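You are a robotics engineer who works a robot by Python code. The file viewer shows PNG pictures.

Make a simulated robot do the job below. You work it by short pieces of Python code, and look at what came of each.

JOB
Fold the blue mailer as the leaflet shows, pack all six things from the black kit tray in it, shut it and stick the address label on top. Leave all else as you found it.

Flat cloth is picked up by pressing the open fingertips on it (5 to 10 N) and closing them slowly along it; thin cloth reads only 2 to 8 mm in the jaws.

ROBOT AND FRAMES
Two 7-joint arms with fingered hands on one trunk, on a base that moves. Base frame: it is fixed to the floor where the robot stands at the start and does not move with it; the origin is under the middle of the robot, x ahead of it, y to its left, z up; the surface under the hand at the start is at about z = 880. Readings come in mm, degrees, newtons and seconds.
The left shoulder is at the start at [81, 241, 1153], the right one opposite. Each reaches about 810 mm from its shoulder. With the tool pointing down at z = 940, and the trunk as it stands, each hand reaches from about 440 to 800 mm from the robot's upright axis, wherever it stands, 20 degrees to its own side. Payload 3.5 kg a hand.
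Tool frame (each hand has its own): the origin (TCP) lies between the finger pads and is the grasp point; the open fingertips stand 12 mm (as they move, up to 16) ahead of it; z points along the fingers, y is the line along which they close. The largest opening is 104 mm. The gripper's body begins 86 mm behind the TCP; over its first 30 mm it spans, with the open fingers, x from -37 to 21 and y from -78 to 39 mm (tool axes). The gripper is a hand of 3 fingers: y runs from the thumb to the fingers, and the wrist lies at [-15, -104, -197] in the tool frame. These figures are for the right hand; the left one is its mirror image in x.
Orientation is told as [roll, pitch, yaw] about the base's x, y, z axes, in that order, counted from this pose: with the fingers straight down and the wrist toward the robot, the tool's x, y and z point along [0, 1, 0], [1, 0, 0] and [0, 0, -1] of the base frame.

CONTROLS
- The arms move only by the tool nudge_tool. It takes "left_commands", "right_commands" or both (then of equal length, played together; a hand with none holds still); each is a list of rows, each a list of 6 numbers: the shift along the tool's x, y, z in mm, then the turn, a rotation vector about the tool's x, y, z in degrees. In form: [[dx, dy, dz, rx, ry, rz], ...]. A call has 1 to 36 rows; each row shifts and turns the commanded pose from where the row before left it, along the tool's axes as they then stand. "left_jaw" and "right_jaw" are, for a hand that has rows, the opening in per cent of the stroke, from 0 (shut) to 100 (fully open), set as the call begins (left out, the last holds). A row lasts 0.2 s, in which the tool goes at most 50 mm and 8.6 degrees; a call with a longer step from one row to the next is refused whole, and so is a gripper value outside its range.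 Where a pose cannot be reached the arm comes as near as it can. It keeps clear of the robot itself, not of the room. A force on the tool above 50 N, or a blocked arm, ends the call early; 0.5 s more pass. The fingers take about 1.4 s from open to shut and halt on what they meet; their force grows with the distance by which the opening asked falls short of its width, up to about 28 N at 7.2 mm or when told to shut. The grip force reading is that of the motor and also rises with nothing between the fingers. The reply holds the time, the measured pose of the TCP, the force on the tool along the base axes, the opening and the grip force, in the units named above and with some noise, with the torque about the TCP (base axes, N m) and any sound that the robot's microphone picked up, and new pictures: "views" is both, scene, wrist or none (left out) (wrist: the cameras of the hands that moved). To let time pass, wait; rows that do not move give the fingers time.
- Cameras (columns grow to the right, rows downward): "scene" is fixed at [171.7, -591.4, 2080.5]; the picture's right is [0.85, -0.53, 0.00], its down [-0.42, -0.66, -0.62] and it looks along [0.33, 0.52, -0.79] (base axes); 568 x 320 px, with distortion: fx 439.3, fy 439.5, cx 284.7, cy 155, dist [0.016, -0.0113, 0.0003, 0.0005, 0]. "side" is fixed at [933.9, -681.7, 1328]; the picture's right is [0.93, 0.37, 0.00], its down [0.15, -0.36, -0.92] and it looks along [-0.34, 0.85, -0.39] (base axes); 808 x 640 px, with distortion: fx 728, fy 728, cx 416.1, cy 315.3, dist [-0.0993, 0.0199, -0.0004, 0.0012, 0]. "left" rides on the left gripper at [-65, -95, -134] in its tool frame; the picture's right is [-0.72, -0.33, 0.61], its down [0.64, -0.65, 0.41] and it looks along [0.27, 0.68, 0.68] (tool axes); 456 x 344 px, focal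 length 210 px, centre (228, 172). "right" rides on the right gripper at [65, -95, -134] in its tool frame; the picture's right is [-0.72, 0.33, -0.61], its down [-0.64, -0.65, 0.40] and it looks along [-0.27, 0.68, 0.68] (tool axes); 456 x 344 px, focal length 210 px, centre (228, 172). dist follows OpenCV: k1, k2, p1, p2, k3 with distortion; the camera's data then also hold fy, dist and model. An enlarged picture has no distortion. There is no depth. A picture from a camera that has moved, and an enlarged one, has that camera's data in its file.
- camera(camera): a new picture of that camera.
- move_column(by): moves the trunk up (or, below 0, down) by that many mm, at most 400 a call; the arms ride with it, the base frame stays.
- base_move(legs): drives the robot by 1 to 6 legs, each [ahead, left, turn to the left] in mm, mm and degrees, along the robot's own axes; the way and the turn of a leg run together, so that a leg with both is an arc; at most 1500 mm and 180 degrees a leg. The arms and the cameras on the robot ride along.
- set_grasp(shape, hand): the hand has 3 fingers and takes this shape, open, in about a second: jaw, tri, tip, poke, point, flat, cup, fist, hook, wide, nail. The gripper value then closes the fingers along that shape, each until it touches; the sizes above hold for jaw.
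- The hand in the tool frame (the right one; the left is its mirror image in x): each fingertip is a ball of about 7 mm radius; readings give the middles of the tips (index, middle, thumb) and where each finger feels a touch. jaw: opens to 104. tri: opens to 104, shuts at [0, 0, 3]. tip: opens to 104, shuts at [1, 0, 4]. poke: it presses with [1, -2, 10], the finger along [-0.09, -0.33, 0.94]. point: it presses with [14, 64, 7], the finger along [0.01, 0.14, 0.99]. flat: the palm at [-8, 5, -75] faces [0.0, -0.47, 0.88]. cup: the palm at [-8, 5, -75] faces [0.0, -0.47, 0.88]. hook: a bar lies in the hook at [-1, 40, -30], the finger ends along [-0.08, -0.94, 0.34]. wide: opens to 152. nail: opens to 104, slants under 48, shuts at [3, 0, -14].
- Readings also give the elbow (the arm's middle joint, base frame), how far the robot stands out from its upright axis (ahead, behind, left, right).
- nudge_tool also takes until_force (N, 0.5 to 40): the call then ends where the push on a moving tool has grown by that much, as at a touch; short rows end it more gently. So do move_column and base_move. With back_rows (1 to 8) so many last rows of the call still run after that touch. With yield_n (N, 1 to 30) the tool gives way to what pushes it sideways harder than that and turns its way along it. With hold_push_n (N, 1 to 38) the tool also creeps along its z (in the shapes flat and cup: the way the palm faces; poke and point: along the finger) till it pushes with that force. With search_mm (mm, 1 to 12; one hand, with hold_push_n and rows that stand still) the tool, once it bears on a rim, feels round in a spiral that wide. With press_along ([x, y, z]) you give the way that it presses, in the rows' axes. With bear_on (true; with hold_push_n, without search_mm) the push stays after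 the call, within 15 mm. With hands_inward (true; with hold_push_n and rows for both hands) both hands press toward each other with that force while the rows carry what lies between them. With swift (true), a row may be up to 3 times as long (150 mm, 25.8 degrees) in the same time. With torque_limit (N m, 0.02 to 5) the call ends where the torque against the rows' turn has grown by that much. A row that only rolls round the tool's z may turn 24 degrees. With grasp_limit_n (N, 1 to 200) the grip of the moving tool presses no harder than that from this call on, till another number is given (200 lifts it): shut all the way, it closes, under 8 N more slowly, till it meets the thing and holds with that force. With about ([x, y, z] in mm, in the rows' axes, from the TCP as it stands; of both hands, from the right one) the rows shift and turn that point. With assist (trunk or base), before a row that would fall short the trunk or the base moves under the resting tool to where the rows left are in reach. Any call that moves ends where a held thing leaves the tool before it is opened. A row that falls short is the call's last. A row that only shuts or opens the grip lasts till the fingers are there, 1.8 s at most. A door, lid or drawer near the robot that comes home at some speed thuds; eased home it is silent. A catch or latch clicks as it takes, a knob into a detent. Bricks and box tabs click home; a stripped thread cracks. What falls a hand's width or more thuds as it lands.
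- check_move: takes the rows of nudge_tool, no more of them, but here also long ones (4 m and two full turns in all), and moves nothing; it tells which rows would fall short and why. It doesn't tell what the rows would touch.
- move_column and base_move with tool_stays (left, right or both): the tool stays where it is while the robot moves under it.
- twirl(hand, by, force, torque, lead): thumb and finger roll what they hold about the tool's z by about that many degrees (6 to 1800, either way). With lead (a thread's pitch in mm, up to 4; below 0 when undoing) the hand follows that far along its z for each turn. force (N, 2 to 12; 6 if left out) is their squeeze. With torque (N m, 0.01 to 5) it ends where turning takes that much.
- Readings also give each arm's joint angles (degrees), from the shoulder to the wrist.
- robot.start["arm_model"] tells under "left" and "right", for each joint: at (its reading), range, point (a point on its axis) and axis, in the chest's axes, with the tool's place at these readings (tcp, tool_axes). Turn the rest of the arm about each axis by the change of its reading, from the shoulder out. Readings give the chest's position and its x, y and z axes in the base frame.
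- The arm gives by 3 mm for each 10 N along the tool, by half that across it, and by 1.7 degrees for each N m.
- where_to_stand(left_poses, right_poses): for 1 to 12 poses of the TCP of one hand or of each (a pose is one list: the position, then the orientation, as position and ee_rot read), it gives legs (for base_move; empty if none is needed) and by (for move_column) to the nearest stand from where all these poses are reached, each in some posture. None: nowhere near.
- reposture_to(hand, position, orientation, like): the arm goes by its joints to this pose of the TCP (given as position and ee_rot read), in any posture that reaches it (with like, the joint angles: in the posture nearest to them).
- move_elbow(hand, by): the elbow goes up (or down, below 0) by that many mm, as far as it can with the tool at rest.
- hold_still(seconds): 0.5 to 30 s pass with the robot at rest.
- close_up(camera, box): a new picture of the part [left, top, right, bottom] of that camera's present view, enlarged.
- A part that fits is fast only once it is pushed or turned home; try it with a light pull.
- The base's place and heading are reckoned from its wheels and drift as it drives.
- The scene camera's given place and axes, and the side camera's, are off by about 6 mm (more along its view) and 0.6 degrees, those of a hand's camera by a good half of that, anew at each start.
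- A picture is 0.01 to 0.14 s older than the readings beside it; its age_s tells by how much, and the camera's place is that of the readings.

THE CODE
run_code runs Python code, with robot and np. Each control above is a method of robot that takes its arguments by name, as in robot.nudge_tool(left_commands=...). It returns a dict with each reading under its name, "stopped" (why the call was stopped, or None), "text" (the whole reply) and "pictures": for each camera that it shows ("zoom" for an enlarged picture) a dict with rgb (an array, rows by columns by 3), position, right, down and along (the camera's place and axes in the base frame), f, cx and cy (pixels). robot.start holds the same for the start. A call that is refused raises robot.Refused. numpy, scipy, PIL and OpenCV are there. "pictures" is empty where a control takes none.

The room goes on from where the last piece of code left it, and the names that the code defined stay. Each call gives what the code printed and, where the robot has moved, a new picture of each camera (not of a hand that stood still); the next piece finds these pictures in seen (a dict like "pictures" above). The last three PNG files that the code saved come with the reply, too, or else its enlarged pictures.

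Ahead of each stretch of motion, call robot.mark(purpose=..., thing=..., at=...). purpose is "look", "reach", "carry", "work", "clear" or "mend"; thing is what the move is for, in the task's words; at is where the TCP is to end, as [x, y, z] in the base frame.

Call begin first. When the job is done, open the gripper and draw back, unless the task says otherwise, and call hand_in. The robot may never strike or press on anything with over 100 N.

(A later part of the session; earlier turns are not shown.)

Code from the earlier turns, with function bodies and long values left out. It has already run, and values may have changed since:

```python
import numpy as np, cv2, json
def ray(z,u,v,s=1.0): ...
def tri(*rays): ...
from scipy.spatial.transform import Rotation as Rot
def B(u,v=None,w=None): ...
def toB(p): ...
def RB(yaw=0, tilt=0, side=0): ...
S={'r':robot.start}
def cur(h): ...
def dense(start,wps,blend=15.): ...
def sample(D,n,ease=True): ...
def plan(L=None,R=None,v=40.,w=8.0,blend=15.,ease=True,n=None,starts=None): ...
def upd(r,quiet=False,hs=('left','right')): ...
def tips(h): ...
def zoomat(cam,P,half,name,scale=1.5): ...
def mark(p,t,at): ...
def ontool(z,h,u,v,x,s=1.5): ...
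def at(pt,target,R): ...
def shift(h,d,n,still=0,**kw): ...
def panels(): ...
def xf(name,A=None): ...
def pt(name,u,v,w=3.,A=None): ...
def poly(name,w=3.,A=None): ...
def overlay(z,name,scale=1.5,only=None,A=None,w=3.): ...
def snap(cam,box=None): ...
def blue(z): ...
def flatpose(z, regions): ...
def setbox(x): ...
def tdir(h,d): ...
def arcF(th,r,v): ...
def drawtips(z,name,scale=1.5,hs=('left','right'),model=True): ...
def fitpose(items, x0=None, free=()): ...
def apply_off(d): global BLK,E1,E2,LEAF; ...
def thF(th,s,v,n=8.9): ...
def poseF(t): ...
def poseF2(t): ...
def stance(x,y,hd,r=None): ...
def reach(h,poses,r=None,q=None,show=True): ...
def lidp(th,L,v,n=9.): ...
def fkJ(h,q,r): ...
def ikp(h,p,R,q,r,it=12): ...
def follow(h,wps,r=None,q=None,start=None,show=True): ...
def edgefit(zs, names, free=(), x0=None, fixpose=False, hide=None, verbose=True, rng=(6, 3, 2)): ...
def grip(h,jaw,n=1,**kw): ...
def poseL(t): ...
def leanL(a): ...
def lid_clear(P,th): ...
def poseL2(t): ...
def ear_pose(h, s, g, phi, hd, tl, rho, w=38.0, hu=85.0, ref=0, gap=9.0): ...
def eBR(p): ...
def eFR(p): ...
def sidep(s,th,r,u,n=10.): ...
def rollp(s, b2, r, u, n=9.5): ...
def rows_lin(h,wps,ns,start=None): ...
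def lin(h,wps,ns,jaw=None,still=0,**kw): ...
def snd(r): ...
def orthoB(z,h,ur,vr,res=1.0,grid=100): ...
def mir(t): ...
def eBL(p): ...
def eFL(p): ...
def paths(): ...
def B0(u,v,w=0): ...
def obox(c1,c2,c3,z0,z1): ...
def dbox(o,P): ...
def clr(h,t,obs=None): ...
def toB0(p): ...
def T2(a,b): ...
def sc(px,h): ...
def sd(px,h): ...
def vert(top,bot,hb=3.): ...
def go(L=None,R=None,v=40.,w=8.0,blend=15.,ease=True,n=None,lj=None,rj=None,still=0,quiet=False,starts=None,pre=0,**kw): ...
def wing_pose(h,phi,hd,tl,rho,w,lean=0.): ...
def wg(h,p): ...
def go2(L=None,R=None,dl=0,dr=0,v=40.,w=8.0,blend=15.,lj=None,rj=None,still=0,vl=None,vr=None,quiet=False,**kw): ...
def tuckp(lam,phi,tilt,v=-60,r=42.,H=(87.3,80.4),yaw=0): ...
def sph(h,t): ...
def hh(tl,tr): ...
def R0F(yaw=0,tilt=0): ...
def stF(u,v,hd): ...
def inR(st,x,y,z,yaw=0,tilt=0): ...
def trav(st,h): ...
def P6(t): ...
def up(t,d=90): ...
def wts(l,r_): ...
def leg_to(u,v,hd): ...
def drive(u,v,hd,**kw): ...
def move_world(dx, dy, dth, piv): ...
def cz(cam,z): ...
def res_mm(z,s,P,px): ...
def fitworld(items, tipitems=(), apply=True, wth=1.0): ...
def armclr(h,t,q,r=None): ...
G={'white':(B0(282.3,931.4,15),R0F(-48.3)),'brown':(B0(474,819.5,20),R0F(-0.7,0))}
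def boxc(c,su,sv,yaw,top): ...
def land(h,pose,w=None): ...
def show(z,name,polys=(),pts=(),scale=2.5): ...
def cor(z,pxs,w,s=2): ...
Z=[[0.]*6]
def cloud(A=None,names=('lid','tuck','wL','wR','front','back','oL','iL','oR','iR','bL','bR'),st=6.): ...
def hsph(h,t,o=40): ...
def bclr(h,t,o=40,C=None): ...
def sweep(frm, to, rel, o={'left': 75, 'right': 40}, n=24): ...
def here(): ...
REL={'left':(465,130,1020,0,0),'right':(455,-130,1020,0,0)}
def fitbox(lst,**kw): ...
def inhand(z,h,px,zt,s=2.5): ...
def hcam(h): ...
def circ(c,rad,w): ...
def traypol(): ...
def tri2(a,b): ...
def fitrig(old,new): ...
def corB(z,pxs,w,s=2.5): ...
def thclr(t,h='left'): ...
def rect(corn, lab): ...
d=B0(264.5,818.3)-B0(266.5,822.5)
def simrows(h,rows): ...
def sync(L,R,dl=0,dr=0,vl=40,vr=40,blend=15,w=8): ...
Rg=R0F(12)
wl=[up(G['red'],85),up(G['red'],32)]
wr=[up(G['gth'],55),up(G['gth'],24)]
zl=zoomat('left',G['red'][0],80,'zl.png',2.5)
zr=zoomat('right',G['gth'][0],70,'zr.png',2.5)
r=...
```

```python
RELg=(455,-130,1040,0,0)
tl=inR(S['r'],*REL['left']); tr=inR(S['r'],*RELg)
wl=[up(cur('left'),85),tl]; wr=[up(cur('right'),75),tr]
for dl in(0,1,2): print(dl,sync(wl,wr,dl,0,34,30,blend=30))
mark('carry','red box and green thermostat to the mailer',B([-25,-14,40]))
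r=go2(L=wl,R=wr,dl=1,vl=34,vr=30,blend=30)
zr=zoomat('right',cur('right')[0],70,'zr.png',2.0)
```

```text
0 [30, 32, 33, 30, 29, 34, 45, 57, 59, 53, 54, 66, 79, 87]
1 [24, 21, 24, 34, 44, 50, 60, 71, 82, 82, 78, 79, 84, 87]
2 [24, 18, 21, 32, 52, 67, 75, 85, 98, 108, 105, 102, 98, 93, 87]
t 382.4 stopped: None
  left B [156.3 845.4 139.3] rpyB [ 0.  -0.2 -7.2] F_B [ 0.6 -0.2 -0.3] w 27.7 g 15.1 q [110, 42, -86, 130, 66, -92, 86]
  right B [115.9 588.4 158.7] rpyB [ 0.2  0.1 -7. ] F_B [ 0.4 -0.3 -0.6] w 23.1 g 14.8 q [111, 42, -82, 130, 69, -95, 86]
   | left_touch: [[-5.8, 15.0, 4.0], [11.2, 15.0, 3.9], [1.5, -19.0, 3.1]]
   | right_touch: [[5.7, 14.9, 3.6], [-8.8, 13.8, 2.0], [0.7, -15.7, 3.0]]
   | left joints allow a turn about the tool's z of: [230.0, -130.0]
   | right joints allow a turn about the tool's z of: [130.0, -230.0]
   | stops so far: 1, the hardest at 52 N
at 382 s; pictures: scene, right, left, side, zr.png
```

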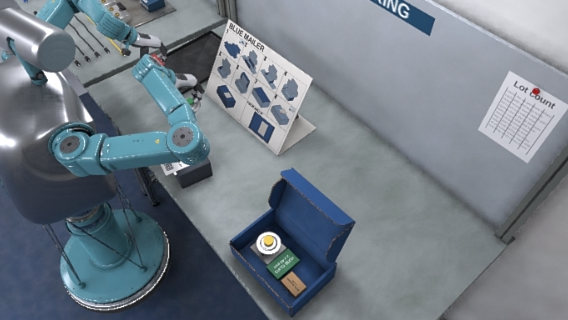

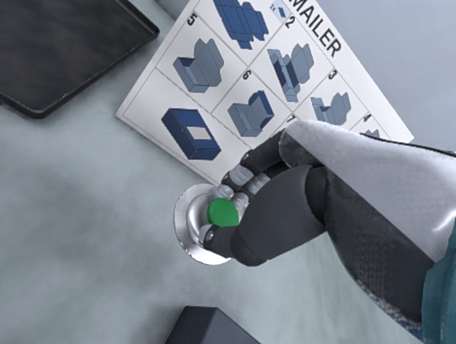

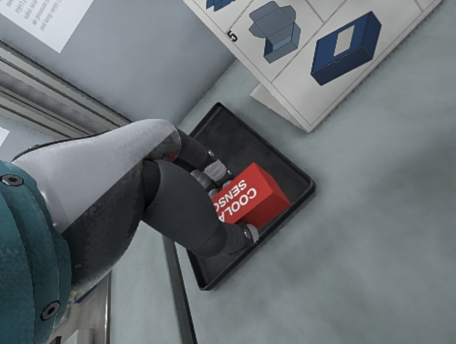

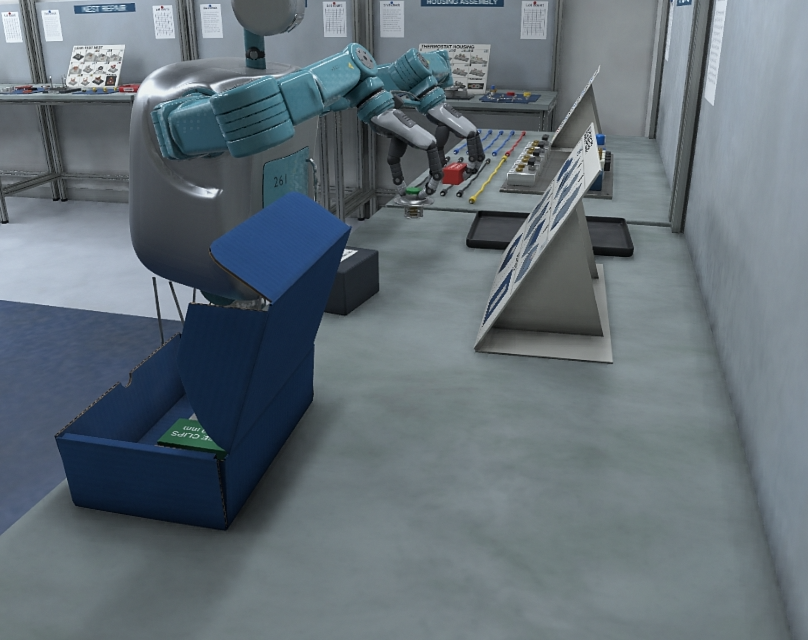

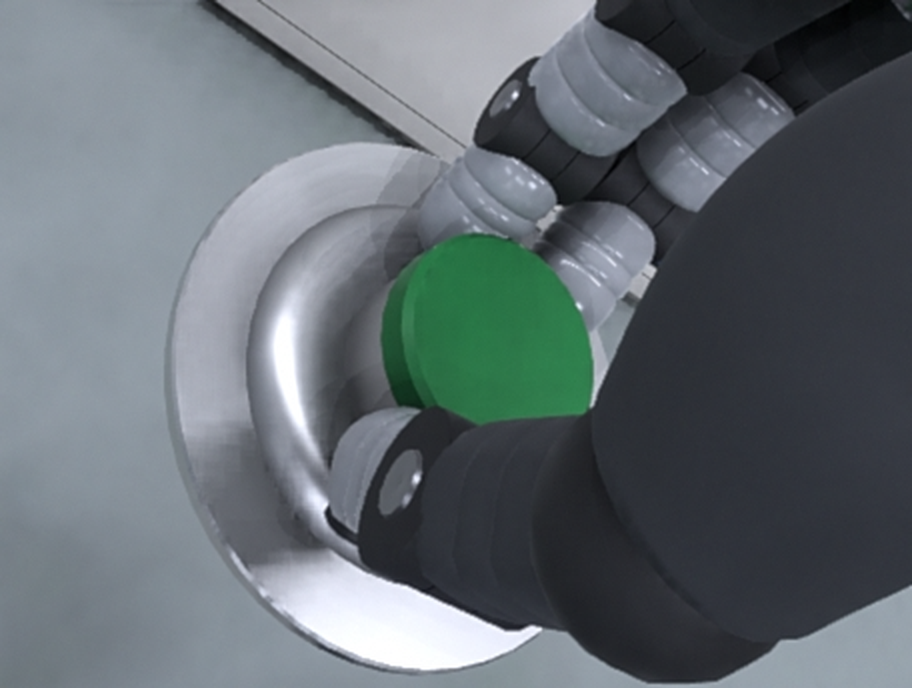

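```python
Hh=np.array([87.,80.4])
def lidp(lam,L,n=0.):
    a=np.radians(lam); return Hh+L*np.array([-np.cos(a),np.sin(a)])+n*np.array([np.sin(a),np.cos(a)])
def fpose(lam,L,th,o=100,v=0,yaw=0):
    f=lidp(lam,L,8.9); R=RB(yaw,th); return (B([f[0],v,f[1]])-R@np.array([-2.5,o/2+7.4,3.7]),R)
cl=[fpose(111,148,0),fpose(80,146,0),fpose(55,140,0),fpose(40,105,0),fpose(30,75,5),fpose(20,75,10),fpose(0,135,10)]
labP=(B0(-62,480,76),R0F(-14,80)); labQ=(B([-52,-19,125]),RB(0,62))
for P_ in [(-620,70,-3),(-620,150,-3),(-600,200,-8),(-600,150,0),(-570,200,-10)]:
    st=stF(*P_); print('==',P_,{k:v for k,v in sweep(here(),np.array(P_,float),{'left':REL['left'],'right':RELg},{'left':30,'right':25}).items() if k[1]!='leaf'})
    ql,_=follow('left',[(B([-25,-16,140]),RB()),(B([-25,-16,40]),RB())],r=st); 
    qr,_=follow('right',[(B([26,-67,150]),RB()),(B([26,-67,48]),RB())],r=st)
    a=inR(st,*REL['left']); b=inR(st,*RELg); print('hh',hh((B([-25,-16,140]),RB()),b)[0],hh((B([-25,-16,40]),RB()),b)[0],hh(a,(B([26,-67,150]),RB()))[0])
    follow('right',[cl[0],cl[2],cl[4],cl[6]],r=st,q=qr)
    follow('left',[(labP[0]-labP[1][:,2]*70,labP[1]),labP,up(labP,60),labQ],r=st)
```

```text
== (-620, 70, -3) {('left', 'box'): (69, 24), ('left', 'block'): (105, 12), ('right', 'box'): (66, 16), ('right', 'block'): (126, 7), ('base', 'u'): np.float64(-302.6352648790848)}
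   left [111, 1, -91, 75, 64, -83, 77] err 0.0 margin 19 elbowB [-228.  261.  322.]
   left [101, 1, -97, 77, 55, -77, 83] err 0.0 margin 24 elbowB [-223.  261.  267.]
   right [107, 25, -85, 83, 64, -79, 58] err 0.0 margin 19 elbowB [-250. -299.  302.]
   right [97, 26, -89, 85, 54, -71, 64] err 0.0 margin 38 elbowB [-250. -303.  251.]
hh -4 7 147
   right [114, -2, -82, 36, 69, -76, 39] err 0.0 margin 21 elbowB [-240. -159.  341.]
   right [116, 19, -85, 92, 70, -88, 72] err 0.0 margin 27 elbowB [-249. -268.  348.]
   right [108, 21, -91, 98, 56, -82, 80] err 0.0 margin 29 elbowB [-243. -277.  304.]
   right [106, 23, -98, 120, 45, -89, 99] err 0.0 margin 24 elbowB [-246. -290.  293.]
   left [70, 90, -114, 104, -98, -79, 172] err 65.1 margin 0 elbowB [-505.  589.  244.]
   left [74, 79, -113, 94, -93, -76, 172] err 3.5 margin 0 elbowB [-452.  578.  220.]
   left [81, 87, -111, 103, -93, -66, 172] err 1.6 margin 0 elbowB [-486.  587.  244.]
   left [65, 4, -84, 102, -44, -93, 79] err 0.0 margin 7 elbowB [-277.  274.   93.]
== (-620, 150, -3) {('left', 'box'): (128, 24), ('left', 'block'): (105, 14), ('right', 'box'): (66, 18), ('right', 'block'): (126, 6), ('base', 'u'): np.float64(-302.6352648790848)}
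   left [111, -17, -91, 52, 65, -80, 72] err 0.0 margin 6 elbowB [-253.  249.  317.]
   left [99, -16, -95, 54, 56, -75, 77] err 0.0 margin 7 elbowB [-247.  252.  258.]
   right [105, 36, -83, 86, 65, -76, 50] err 0.0 margin 19 elbowB [-277. -272.  294.]
   right [95, 37, -87, 88, 56, -67, 56] err 0.0 margin 41 elbowB [-280. -277.  246.]
hh 6 -56 213
   right [112, 12, -81, 49, 69, -77, 37] err 0.0 margin 35 elbowB [-242. -153.  335.]
   right [114, 32, -83, 99, 70, -87, 65] err 0.0 margin 28 elbowB [-275. -253.  336.]
   right [105, 34, -88, 105, 56, -80, 73] err 0.0 margin 30 elbowB [-273. -264.  292.]
   right [102, 40, -94, 127, 43, -86, 90] err 0.0 margin 17 elbowB [-287. -289.  273.]
   left [63, 85, -107, 115, -94, -79, 157] err 74.0 margin 0 elbowB [-488.  665.  229.]
   left [66, 75, -103, 105, -89, -74, 157] err 0.0 margin 15 elbowB [-441.  650.  201.]
   left [71, 82, -100, 114, -85, -66, 154] err 0.0 margin 16 elbowB [-466.  661.  228.]
   left [63, -12, -82, 84, -47, -89, 81] err 0.0 margin 11 elbowB [-295.  274.   97.]
== (-600, 200, -8) {('left', 'box'): (129, 24), ('left', 'block'): (105, 14), ('right', 'box'): (66, 19), ('right', 'block'): (126, 7), ('base', 'u'): np.float64(-302.6352648790848)}
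   left [111, -18, -92, 50, 66, -83, 76] err 0.0 margin 5 elbowB [-231.  259.  319.]
   left [98, -18, -94, 52, 55, -78, 81] err 0.0 margin 5 elbowB [-224.  262.  256.]
   right [104, 36, -81, 85, 67, -74, 45] err 0.0 margin 19 elbowB [-295. -250.  291.]
   right [94, 37, -85, 87, 58, -65, 50] err 0.0 margin 43 elbowB [-299. -255.  243.]
hh 1 -60 213
   right [112, 13, -80, 51, 71, -76, 33] err 0.0 margin 36 elbowB [-250. -137.  333.]
   right [113, 34, -81, 100, 71, -85, 60] err 0.0 margin 30 elbowB [-295. -240.  330.]
   right [104, 37, -86, 107, 56, -77, 68] err 0.0 margin 32 elbowB [-296. -251.  285.]
   right [99, 44, -91, 129, 42, -82, 83] err 0.0 margin 15 elbowB [-321. -281.  263.]
   left [58, 87, -110, 125, -93, -87, 146] err 126.6 margin 0 elbowB [-435.  706.  232.]
   left [62, 78, -106, 115, -86, -81, 147] err 0.0 margin 24 elbowB [-395.  691.  206.]
   left [67, 86, -102, 125, -83, -73, 144] err 0.0 margin 19 elbowB [-422.  703.  236.]
   left [61, -17, -80, 78, -51, -91, 79] err 0.0 margin 6 elbowB [-281.  274.   93.]
== (-600, 150, 0) {('left', 'box'): (148, 24), ('left', 'block'): (105, 15), ('right', 'box'): (66, 19), ('right', 'block'): (126, 7), ('base', 'u'): np.float64(-302.6352648790848)}
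   left [111, -20, -91, 53, 66, -81, 73] err 0.0 margin 3 elbowB [-247.  253.  319.]
   left [98, -19, -93, 55, 54, -77, 78] err 0.0 margin 3 elbowB [-241.  255.  254.]
   right [106, 44, -83, 96, 65, -79, 55] err 0.0 margin 17 elbowB [-260. -289.  294.]
   right [95, 45, -88, 98, 55, -69, 61] err 0.0 margin 39 elbowB [-262. -293.  249.]
hh -18 -64 218
   right [113, 22, -82, 65, 69, -80, 45] err 0.0 margin 35 elbowB [-217. -186.  334.]
   right [116, 39, -85, 107, 72, -89, 70] err 0.0 margin 26 elbowB [-253. -265.  340.]
   right [107, 41, -90, 114, 56, -82, 78] err 0.0 margin 29 elbowB [-250. -274.  298.]
   right [104, 45, -96, 135, 43, -89, 95] err 0.0 margin 9 elbowB [-261. -291.  281.]
   left [62, 84, -106, 117, -95, -77, 155] err 75.2 margin 0 elbowB [-490.  671.  224.]
   left [65, 73, -102, 107, -90, -73, 156] err 0.0 margin 16 elbowB [-442.  656.  196.]
   left [70, 80, -99, 116, -86, -65, 153] err 0.0 margin 18 elbowB [-466.  667.  223.]
   left [62, -15, -84, 84, -48, -89, 80] err 0.0 margin 8 elbowB [-293.  274.   93.]
== (-570, 200, -10) {('left', 'box'): (113, 24), ('left', 'block'): (105, 14), ('right', 'box'): (66, 18), ('right', 'block'): (127, 8), ('base', 'u'): np.float64(-302.6352648790848)}
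   left [113, -13, -94, 64, 68, -86, 85] err 0.0 margin 10 elbowB [-186.  273.  331.]
   left [102, -13, -98, 65, 58, -82, 91] err 0.0 margin 10 elbowB [-179.  273.  270.]
   right [104, 37, -81, 92, 67, -76, 48] err 0.0 margin 19 elbowB [-284. -263.  290.]
   right [94, 38, -85, 94, 57, -67, 53] err 0.0 margin 41 elbowB [-288. -268.  242.]
hh -16 -57 186
   right [112, 15, -80, 62, 70, -78, 39] err 0.0 margin 37 elbowB [-235. -162.  332.]
   right [114, 34, -81, 106, 72, -86, 64] err 0.0 margin 29 elbowB [-281. -249.  333.]
   right [105, 36, -87, 112, 56, -79, 71] err 0.0 margin 31 elbowB [-281. -260.  288.]
   right [100, 43, -92, 134, 42, -84, 86] err 0.0 margin 10 elbowB [-303. -286.  266.]
   left [54, 91, -114, 128, -98, -93, 144] err 175.6 margin 0 elbowB [-404.  705.  244.]
   left [59, 83, -109, 120, -89, -87, 145] err 0.0 margin 19 elbowB [-369.  694.  218.]
   left [64, 92, -105, 130, -86, -78, 143] err 0.0 margin 14 elbowB [-401.  705.  251.]
   left [54, -16, -77, 85, -59, -93, 73] err 0.0 margin 4 elbowB [-268.  270.   68.]
at 382 s; pictures: none, as the robot has not moved
```

```python
r=drive(-615,78,-3)
zl=hcam('left'); zr=hcam('right'); overlay(zl,'zl.png',2.5); overlay(zr,'zr.png',2.5)
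```

```text
t 386.5 leg [-237. -735.    6.] -> [-617.   76.] -3.6 stopped None []
at 387 s; pictures: scene, right, left, side, zl.png, zr.png
```

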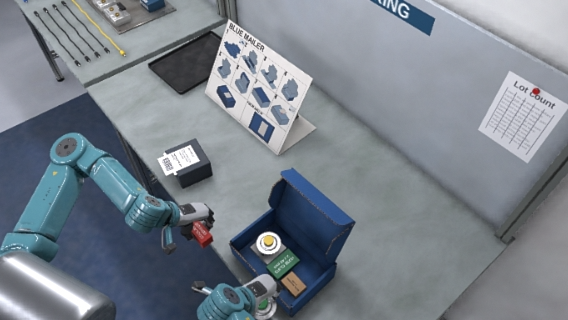

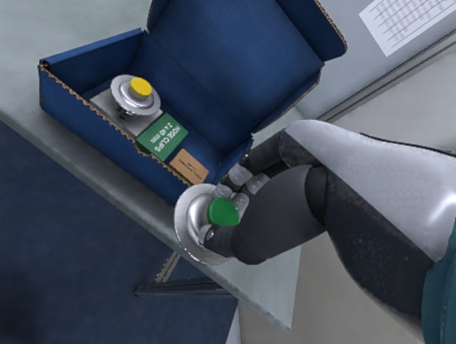

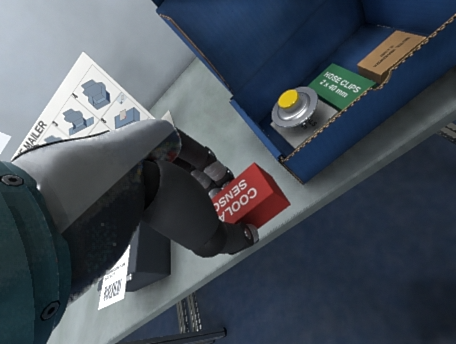

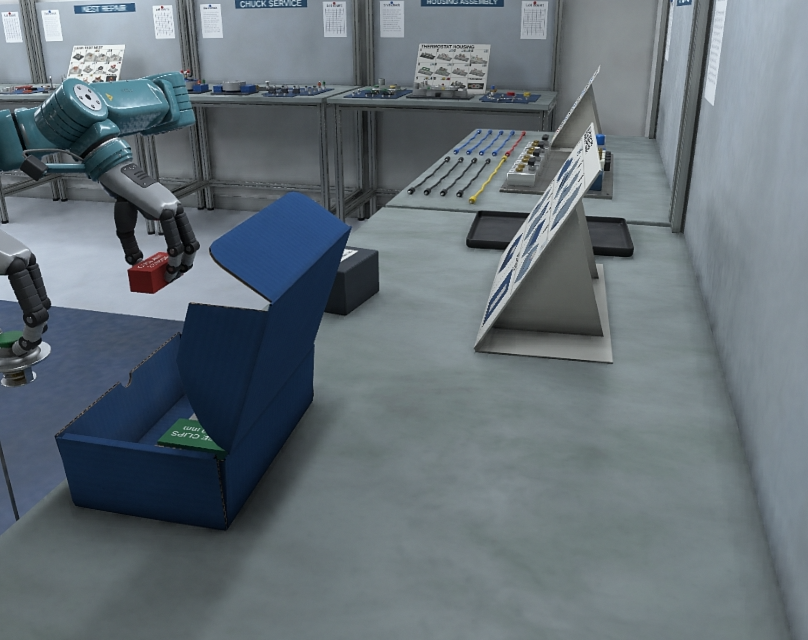

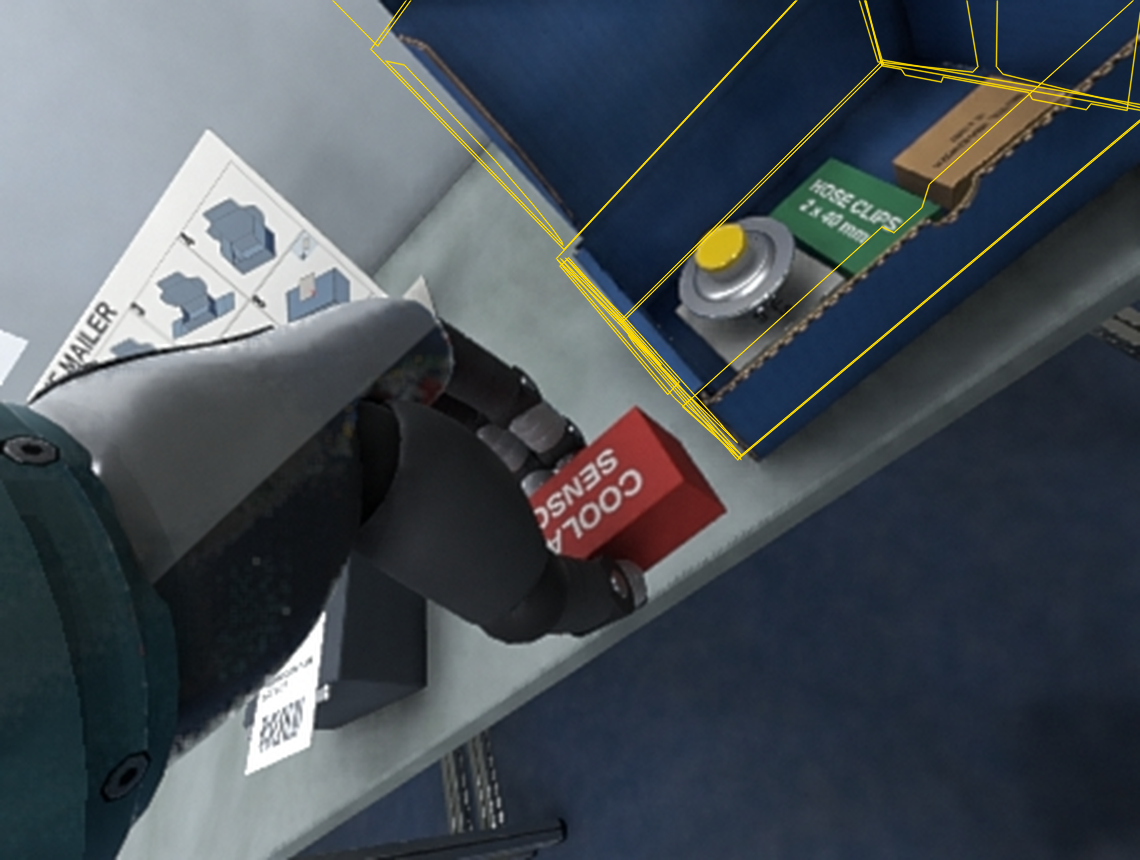

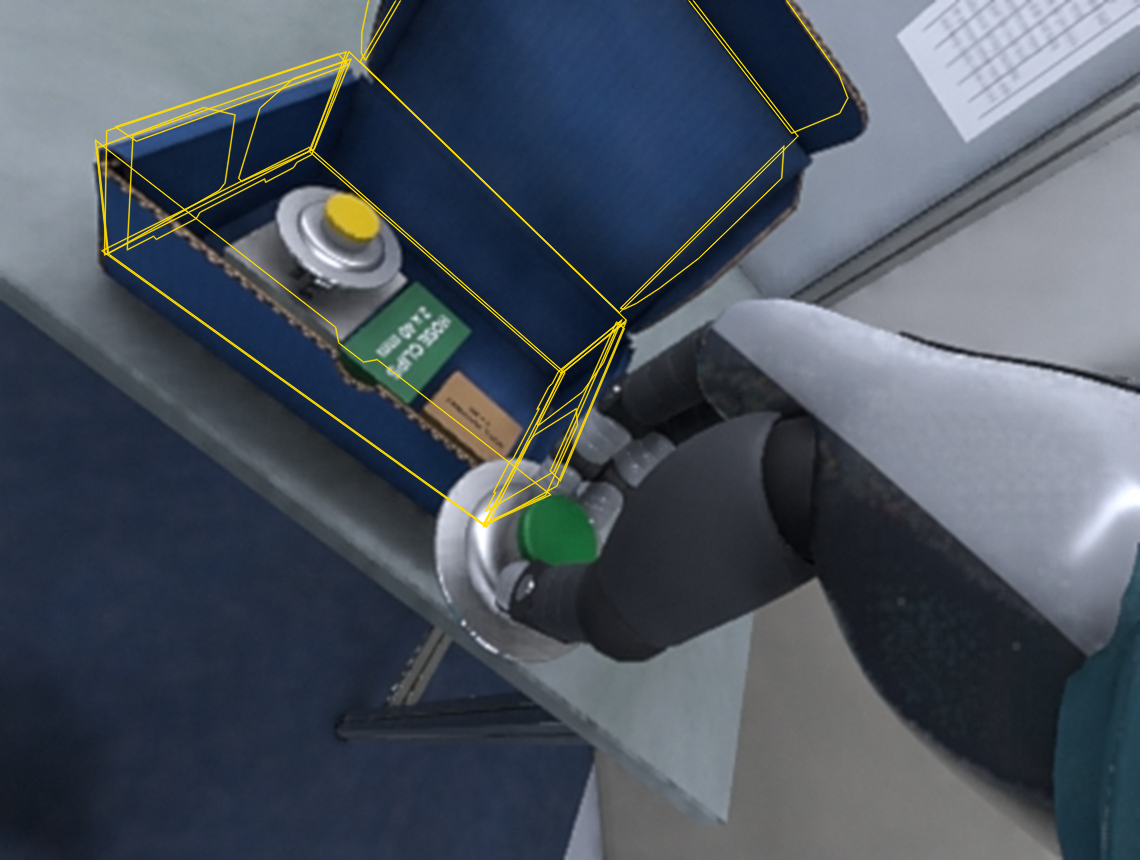

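```python
fitbox([(zl,'nL',(931,220)),(zl,'nR',(975,176)),(zl,'fbL',(760,460)),(zl,'ltL',(388,32)),(zr,'ftL',(98,165)),(zr,'nL',(340,355)),(zr,'nR',(380,388)),(zr,'fbL',(102,268)),(zr,'btR',(633,339)),(zr,'ltR',(809,153))])
overlay(zl,'zl.png',2.5); overlay(zr,'zr.png',2.5)
print('yellow cap',toB(tri(ray(zl,719,244,2.5),ray(zr,352,214,2.5))[0]))
print('green',corB(zr,[(416,282),(471,331),(411,402),(340,345)],21),corB(zl,[(832,158),(768,213)],21))
print('brown',corB(zr,[(458,370),(523,430)],22),corB(zl,[(893,162),(990,76),(945,187)],22))
print('red in hand',[np.round(inhand(zl,'left',q,-9.5)) for q in[(636,406),(683,478)]])
print('cap in hand',inhand(zr,'right',(561,531),-2.5))
for h in('left','right'): print(h,toB(cur(h)[0]))
print(here())
```

```text
drift [ -7.7 -11.3  -0.6] res [-3.6 -0.6 -0.7 -0.8  0.4  0.7 -1.6  0.7 -1.7  1.2 -0.5 -0.4  0.4 -0.7  0.2  3.2  2.2  1.6 -0.7  1.6 -0.6]
yellow cap [-0.8 61.1 66.7]
green [[ 38.9  18.7  21. ]
 [ 37.8 -30.5  21. ]
 [-43.9 -28.9  21. ]
 [-43.   22.4  21. ]] [[ 36.5 -30.5  21. ]
 [ 40.6  16.1  21. ]]
brown [[  0.  -39.6  22. ]
 [ -4.4 -99.6  22. ]] [[ -2.4 -40.   22. ]
 [ -4.  -99.   22. ]
 [-40.5 -37.   22. ]]
red in hand [array([-38.,  15., -10.]), array([-38., -18., -10.])]
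cap in hand [-1.2  2.4 -2.5]
left [-137.4  176.6  137.8]
right [-152.4  -83.8  158.3]
[-608.    79.9   -3. ]
at 387 s; pictures: zl.png, zr.png
```

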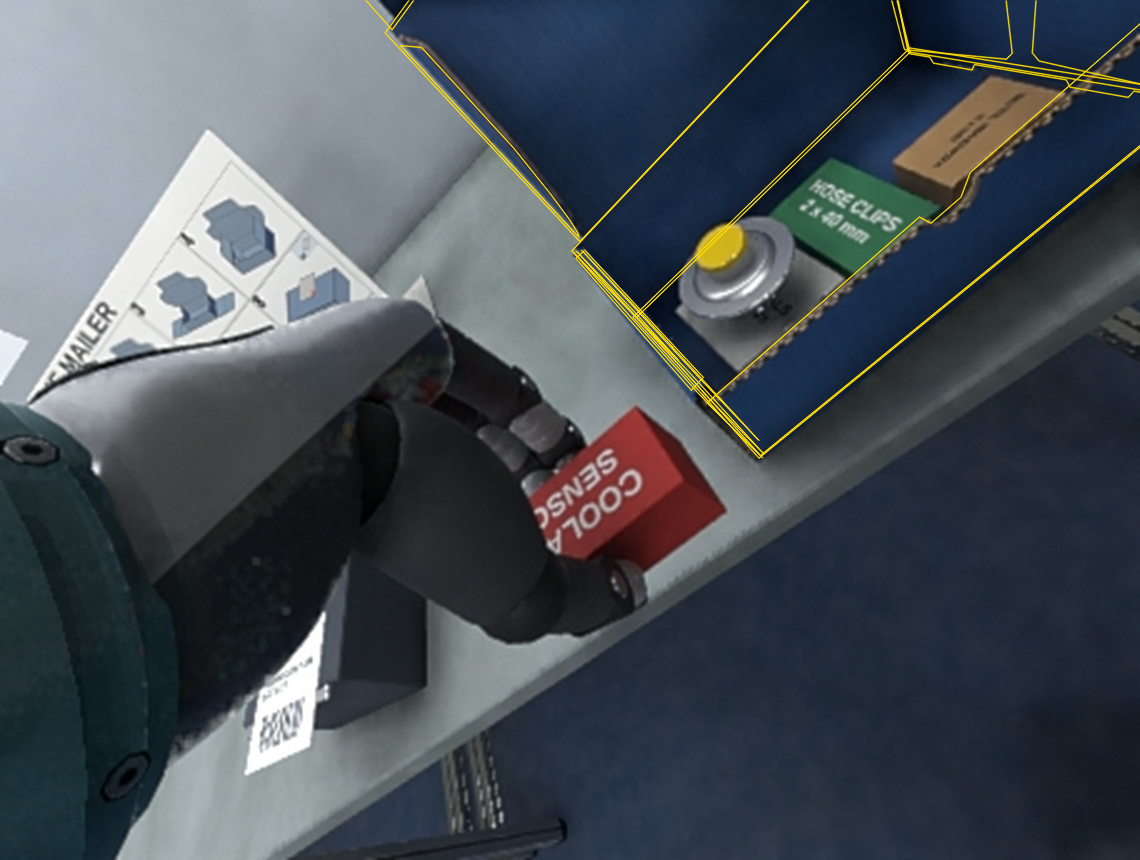

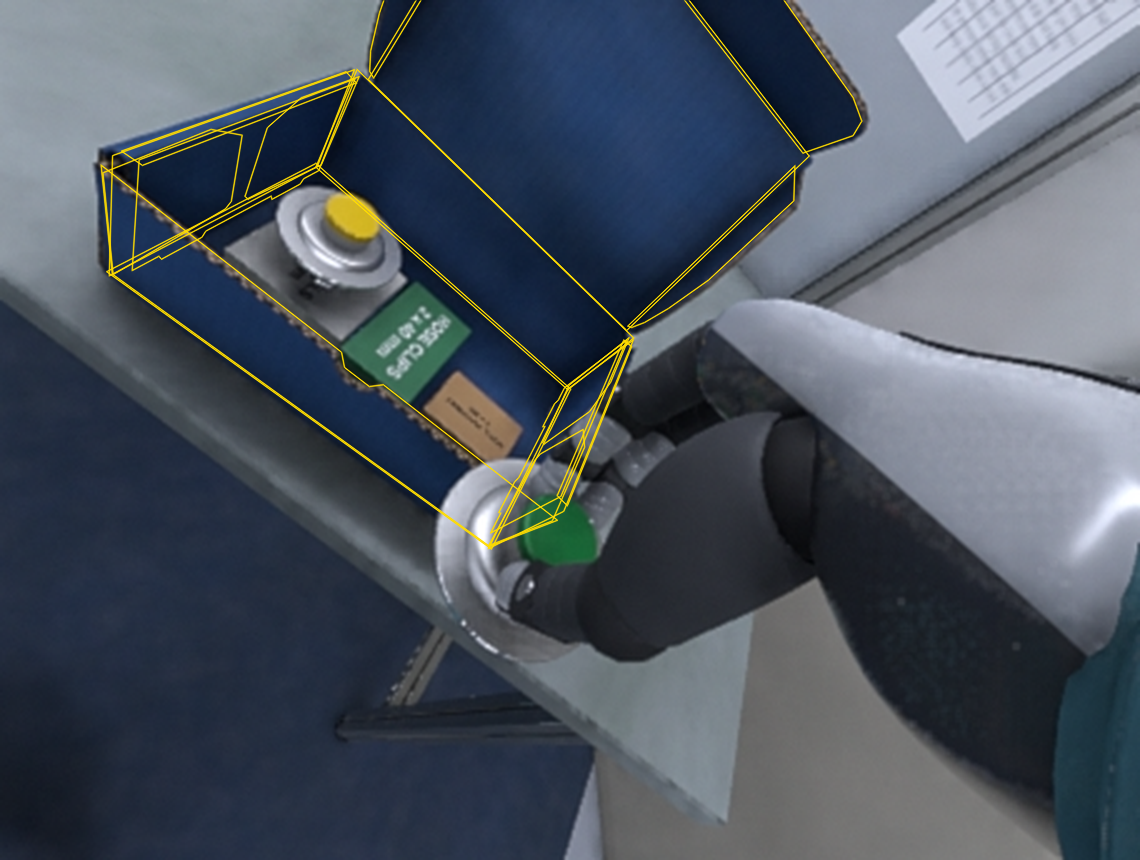

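```python
tT=(B([24.5,-63,47]),RB())
wr=[(B([14,-63,160]),RB()),up(tT,10)]
follow('right',wr)
Sx=sample(dense(cur('right'),wr,30),30,False)
print(min(bclr('right',t,25) for t in Sx),bclr('right',tT,42), min(hh(cur('left'),t)[0] for t in Sx), [thclr(t,'right') for t in Sx])
mark('carry','green thermostat into the mailer',tT[0])
r=go(R=wr,v=32,blend=30)
if not r['stopped']: r=shift('right',[0,0,-16],4,until_force=2.5)
zr=hcam('right'); overlay(zr,'zr.png',2.5,only=['iL','oL','front','back','base'])
```

```text
right [108, 27, -84, 88, 65, -81, 60] err 0.0 margin 20 elbowB [-250. -302.  307.]
   right [98, 27, -89, 88, 55, -72, 64] err 0.0 margin 36 elbowB [-247. -303.  255.]
(11, 'lid', 13) (5, 'lid', 13) 86 [49, 43, 38, 35, 33, 33, 33, 34, 34, 35, 38, 40, 41, 41, 41, 41, 37, 34, 32, 32, 32, 31, 25, 19, 15, 15, 15, 15, 15, 15]
t 389.1 stopped: None
  right B [ 25.5 -64.4  57.4] rpyB [ 0.   0.2 -0.1] F_B [ 0.1  0.5 -1.5] w 21.3 g 15.3 q [98, 27, -89, 88, 55, -72, 65]
   | left_touch: [[-6.7, 16.0, 4.6], [10.1, 13.7, 2.6], [-0.5, -18.9, 3.5]]
   | right_touch: [[5.7, 13.6, 5.0], [-9.7, 14.4, 1.6], [-0.9, -13.6, 3.1]]
   | right joints allow a turn about the tool's z of: [90.0, -90.0]
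   | stops so far: 1, the hardest at 52 N
t 390.5 stopped: stopped in row 4 (right hand): the force on the tool changed by as much as was asked; the commanded pose now lies on the row's line, as far along as the tool got
  left B [-137.4  176.3  137.6] rpyB [ 0.1 -0.1 -1.8] F_B [-0.1 -0.1 -0.3] w 27.8 g 15.0 q [110, 42, -86, 130, 66, -92, 86]
  right B [ 24.1 -64.4  46.5] rpyB [ 0.1  0.1 -0.1] F_B [ 0.4 -0.9  0.7] w 21.2 g 14.8 q [97, 27, -90, 88, 54, -71, 65]
   | left_touch: [[-5.5, 15.1, 4.0], [9.5, 15.3, 3.3], [0.2, -18.8, 2.7]]
   | right_touch: [[5.9, 13.9, 5.5], [-9.2, 13.7, 2.7], [-1.6, -15.2, 3.7]]
   | right joints allow a turn about the tool's z of: [90.0, -90.0]
   | stops so far: 1, the hardest at 52 N
   | stopped in row 4 (right hand): the force on the tool changed by as much as was asked; the commanded pose now lies on the row's line, as far along as the tool got
at 390 s; pictures: scene, right, side, zr.png
```

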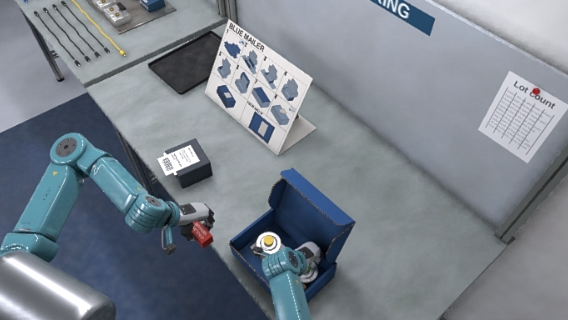

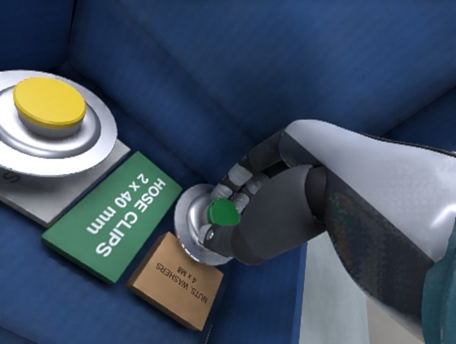

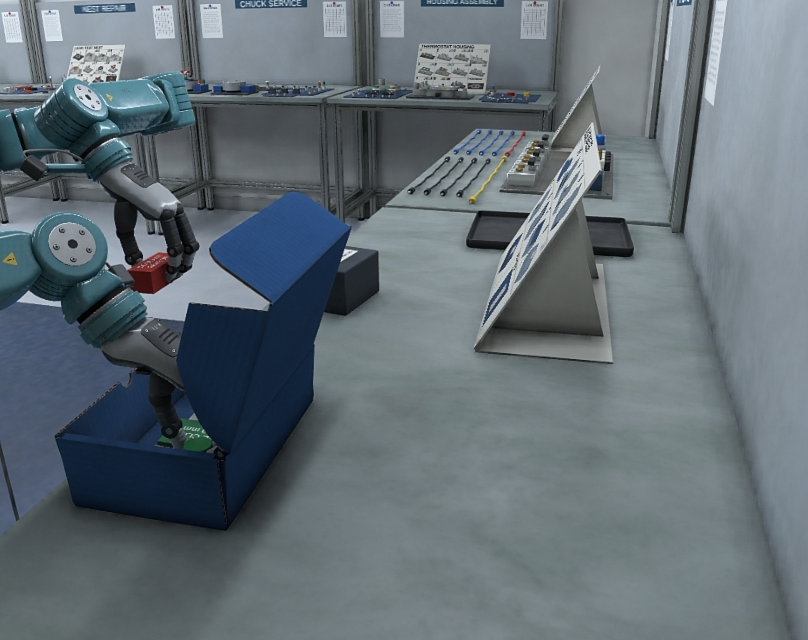

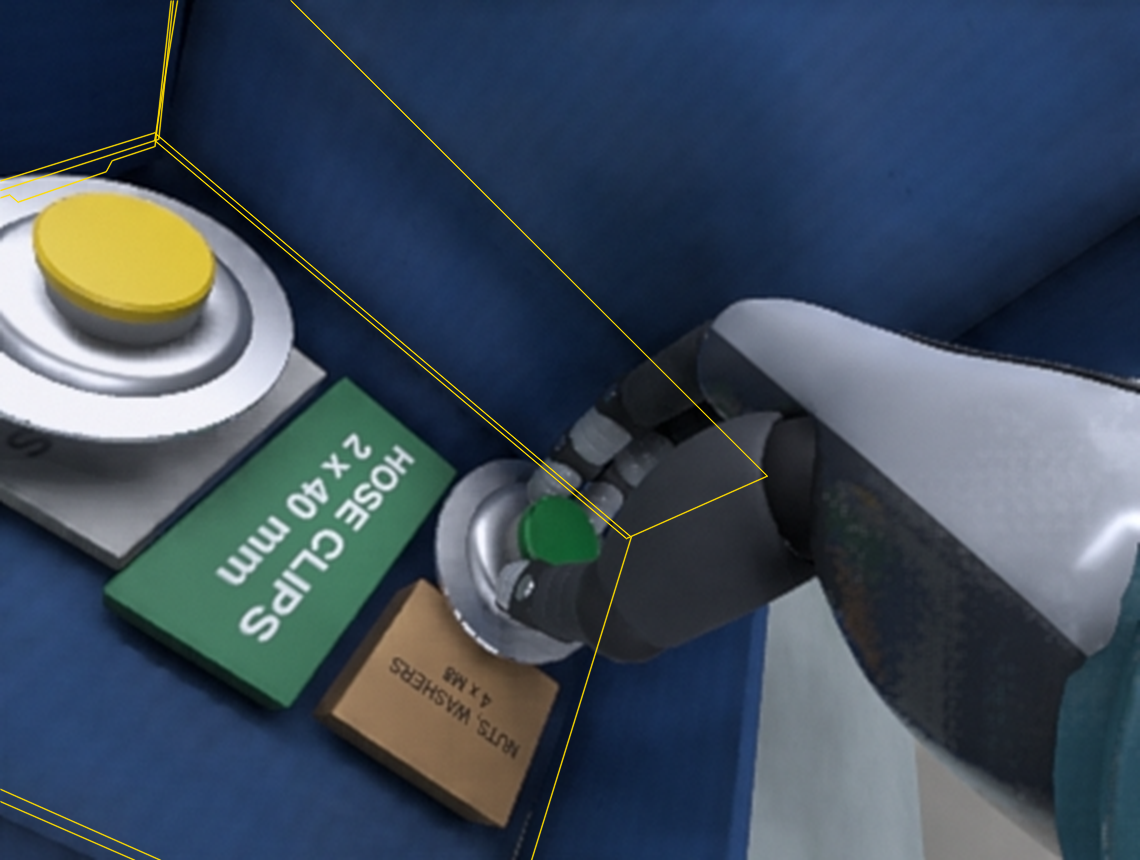

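```python
wait=(B([-70,-190,235]),RB(10))
wr=[(B([16,-64,130]),RB()),(B([-45,-100,190]),RB(4)),wait]
qr,_=follow('right',wr)
Sx=sample(dense(cur('right'),wr,25),30,False)
print([bclr('right',t,40)[0] for t in Sx],min(hh(cur('left'),t)[0] for t in Sx))
tR=(B([-28,-15.5,38.5]),RB())
wl=[(B([-30,-15.5,135]),RB()),up(tR,10)]
follow('left',wl)
Sx=sample(dense(cur('left'),wl,30),30,False)
print([bclr('left',t,30)[0] for t in Sx],bclr('left',tR,45),[hh(t,wait)[0] for t in Sx])
print(np.round([toB(t[0]) for t in Sx[::2]]).tolist())
```

```text
right [105, 28, -86, 89, 62, -78, 62] err 0.0 margin 37 elbowB [-250. -305.  293.]
   right [112, 39, -82, 104, 71, -84, 60] err 0.0 margin 31 elbowB [-284. -358.  322.]
   right [116, 54, -78, 106, 82, -83, 41] err 0.0 margin 32 elbowB [-342. -417.  327.]
[8, 13, 16, 15, 17, 18, 17, 16, 16, 16, 16, 15, 16, 19, 24, 29, 35, 41, 47, 52, 58, 62, 67, 72, 78, 84, 90, 97, 104, 111] 133
   left [111, 1, -91, 78, 64, -84, 80] err 0.0 margin 19 elbowB [-218.  266.  322.]
   left [102, 1, -97, 79, 56, -78, 85] err 0.0 margin 24 elbowB [-213.  266.  275.]
[60, 54, 49, 45, 44, 44, 43, 43, 43, 46, 48, 47, 46, 45, 45, 46, 46, 46, 47, 47, 45, 42, 38, 34, 31, 29, 24, 21, 19, 15] (10, 'front', 17) [227, 218, 209, 200, 191, 182, 174, 165, 157, 149, 141, 133, 126, 119, 113, 107, 102, 98, 95, 94, 90, 88, 88, 90, 94, 98, 103, 108, 114, 120]
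[[-132.0, 167.0, 137.0], [-122.0, 150.0, 137.0], [-112.0, 132.0, 137.0], [-102.0, 114.0, 137.0], [-92.0, 96.0, 137.0], [-82.0, 78.0, 136.0], [-72.0, 60.0, 136.0], [-63.0, 43.0, 136.0], [-53.0, 25.0, 135.0], [-44.0, 10.0, 132.0], [-37.0, -3.0, 126.0], [-32.0, -11.0, 114.0], [-30.0, -14.0, 98.0], [-29.0, -15.0, 79.0], [-28.0, -15.0, 59.0]]
at 390 s; pictures: none, as the robot has not moved
```

```python
mark('clear','green thermostat',wait[0])
r=go(R=wr,v=36,blend=25,rj=39,pre=2)
if not r['stopped']:
    mark('carry','red box into the mailer',tR[0])
    wl=[(B([-30,-15.5,135]),RB()),up(tR,34)]
    r=go(L=wl,v=36,blend=30)
    zl=hcam('left')
    redp=[tR[0]+tR[1]@np.array([x,y,-9.5]) for x,y in((-38,15),(37.5,15),(37.5,-18),(-38,-18))]
    show(zl,'zl.png',[redp,[p-np.array([0,0,15]) for p in redp]],[])
```

```text
t 394.5 stopped: None
  right B [ -68.8 -188.6  236.6] rpyB [-0.4  0.  10. ] F_B [ 1.  -0.4  0.3] w 39.8 g 0.2 q [113, 54, -75, 106, 80, -85, 41]
   | left_touch: [[-5.9, 15.2, 3.4], [9.7, 14.9, 3.9], [0.1, -18.5, 2.5]]
   | right joints allow a turn about the tool's z of: [140.0, -110.0]
   | stops so far: 1, the hardest at 52 N
t 397.0 stopped: None
  left B [-28.7 -16.   73.1] rpyB [-0.2 -0.1 -0.1] F_B [ 0.  -0.6 -0.7] w 27.8 g 15.8 q [102, 1, -93, 79, 56, -81, 83]
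   | left_touch: [[-6.1, 14.7, 3.8], [11.2, 14.3, 3.5], [0.0, -18.6, 3.2]]
   | left joints allow a turn about the tool's z of: [110.0, -50.0]
   | stops so far: 1, the hardest at 52 N
at 397 s; pictures: scene, right, left, side, zl.png
```

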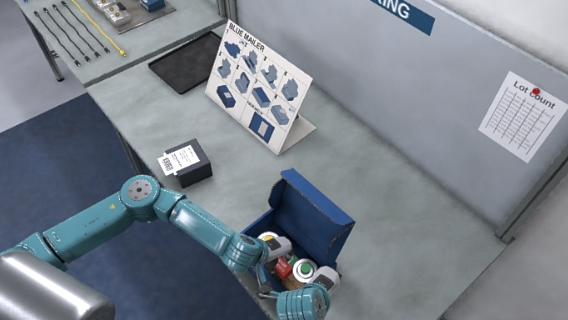

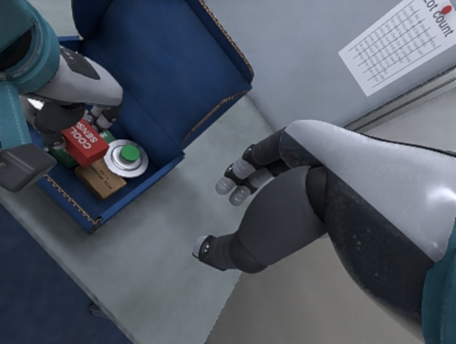

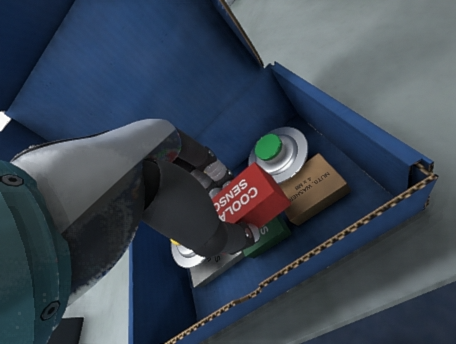

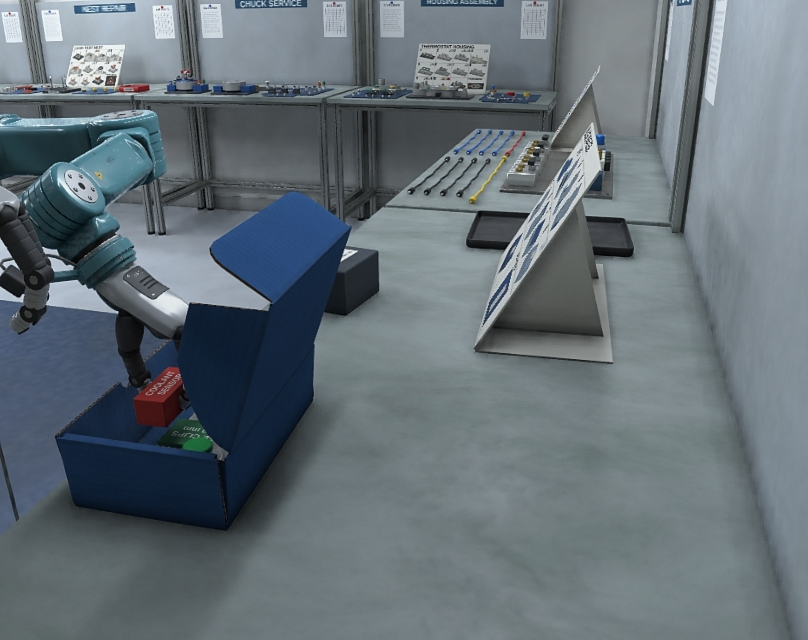

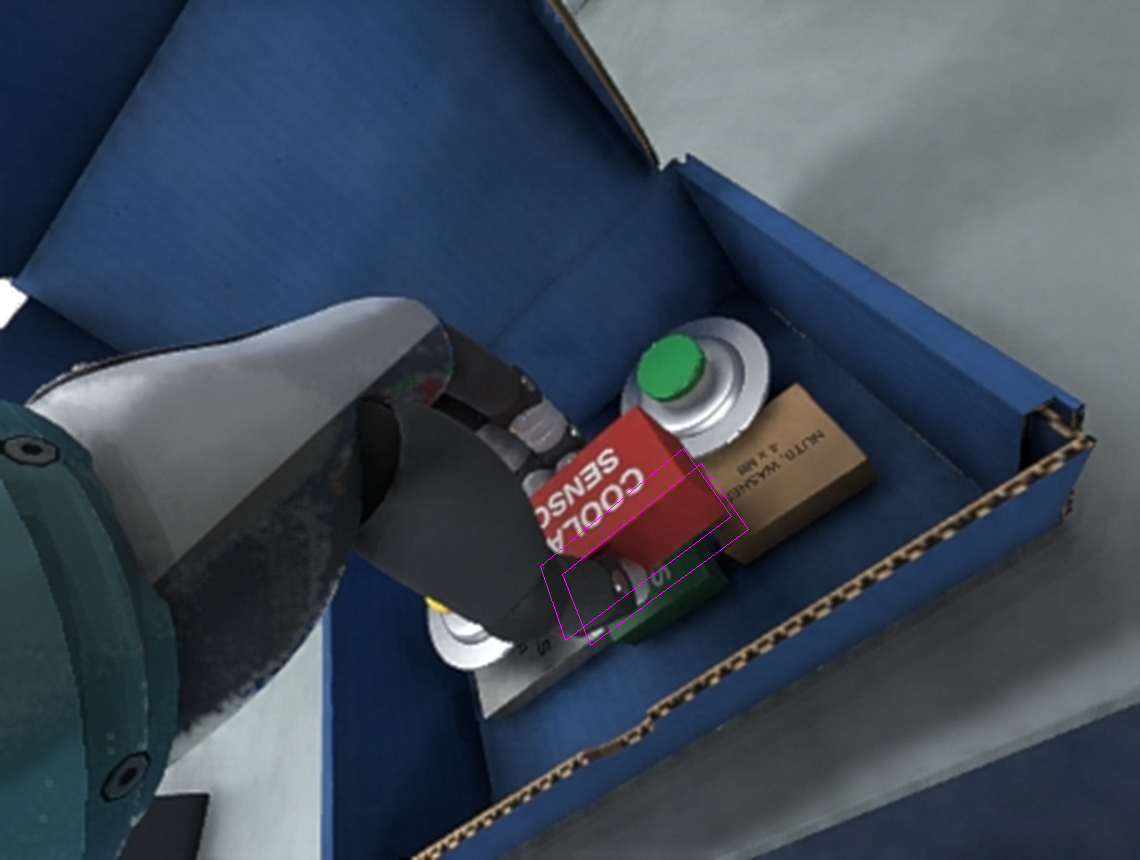

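```python
r=go(L=[(B([-28.5,-15,33]),RB())],v=6,until_force=2.5)
zl=hcam('left'); show(zl,'zl.png',[],[])
```

```text
t 399.4 stopped: stopped in row 9 (left hand): the force on the tool changed by as much as was asked; the commanded pose now lies on the row's line, as far along as the tool got
  left B [-28.3 -16.5  39.5] rpyB [-0.3 -0.1 -0.1] F_B [-0.6 -0.1  1. ] w 27.7 g 15.2 q [98, 1, -95, 79, 52, -79, 84]
   | left_touch: [[-5.5, 14.7, 4.4], [10.0, 15.3, 4.4], [-0.2, -18.8, 2.5]]
   | left joints allow a turn about the tool's z of: [110.0, -50.0]
   | stops so far: 1, the hardest at 52 N
   | stopped in row 9 (left hand): the force on the tool changed by as much as was asked; the commanded pose now lies on the row's line, as far along as the tool got
at 399 s; pictures: scene, left, side, zl.png
```

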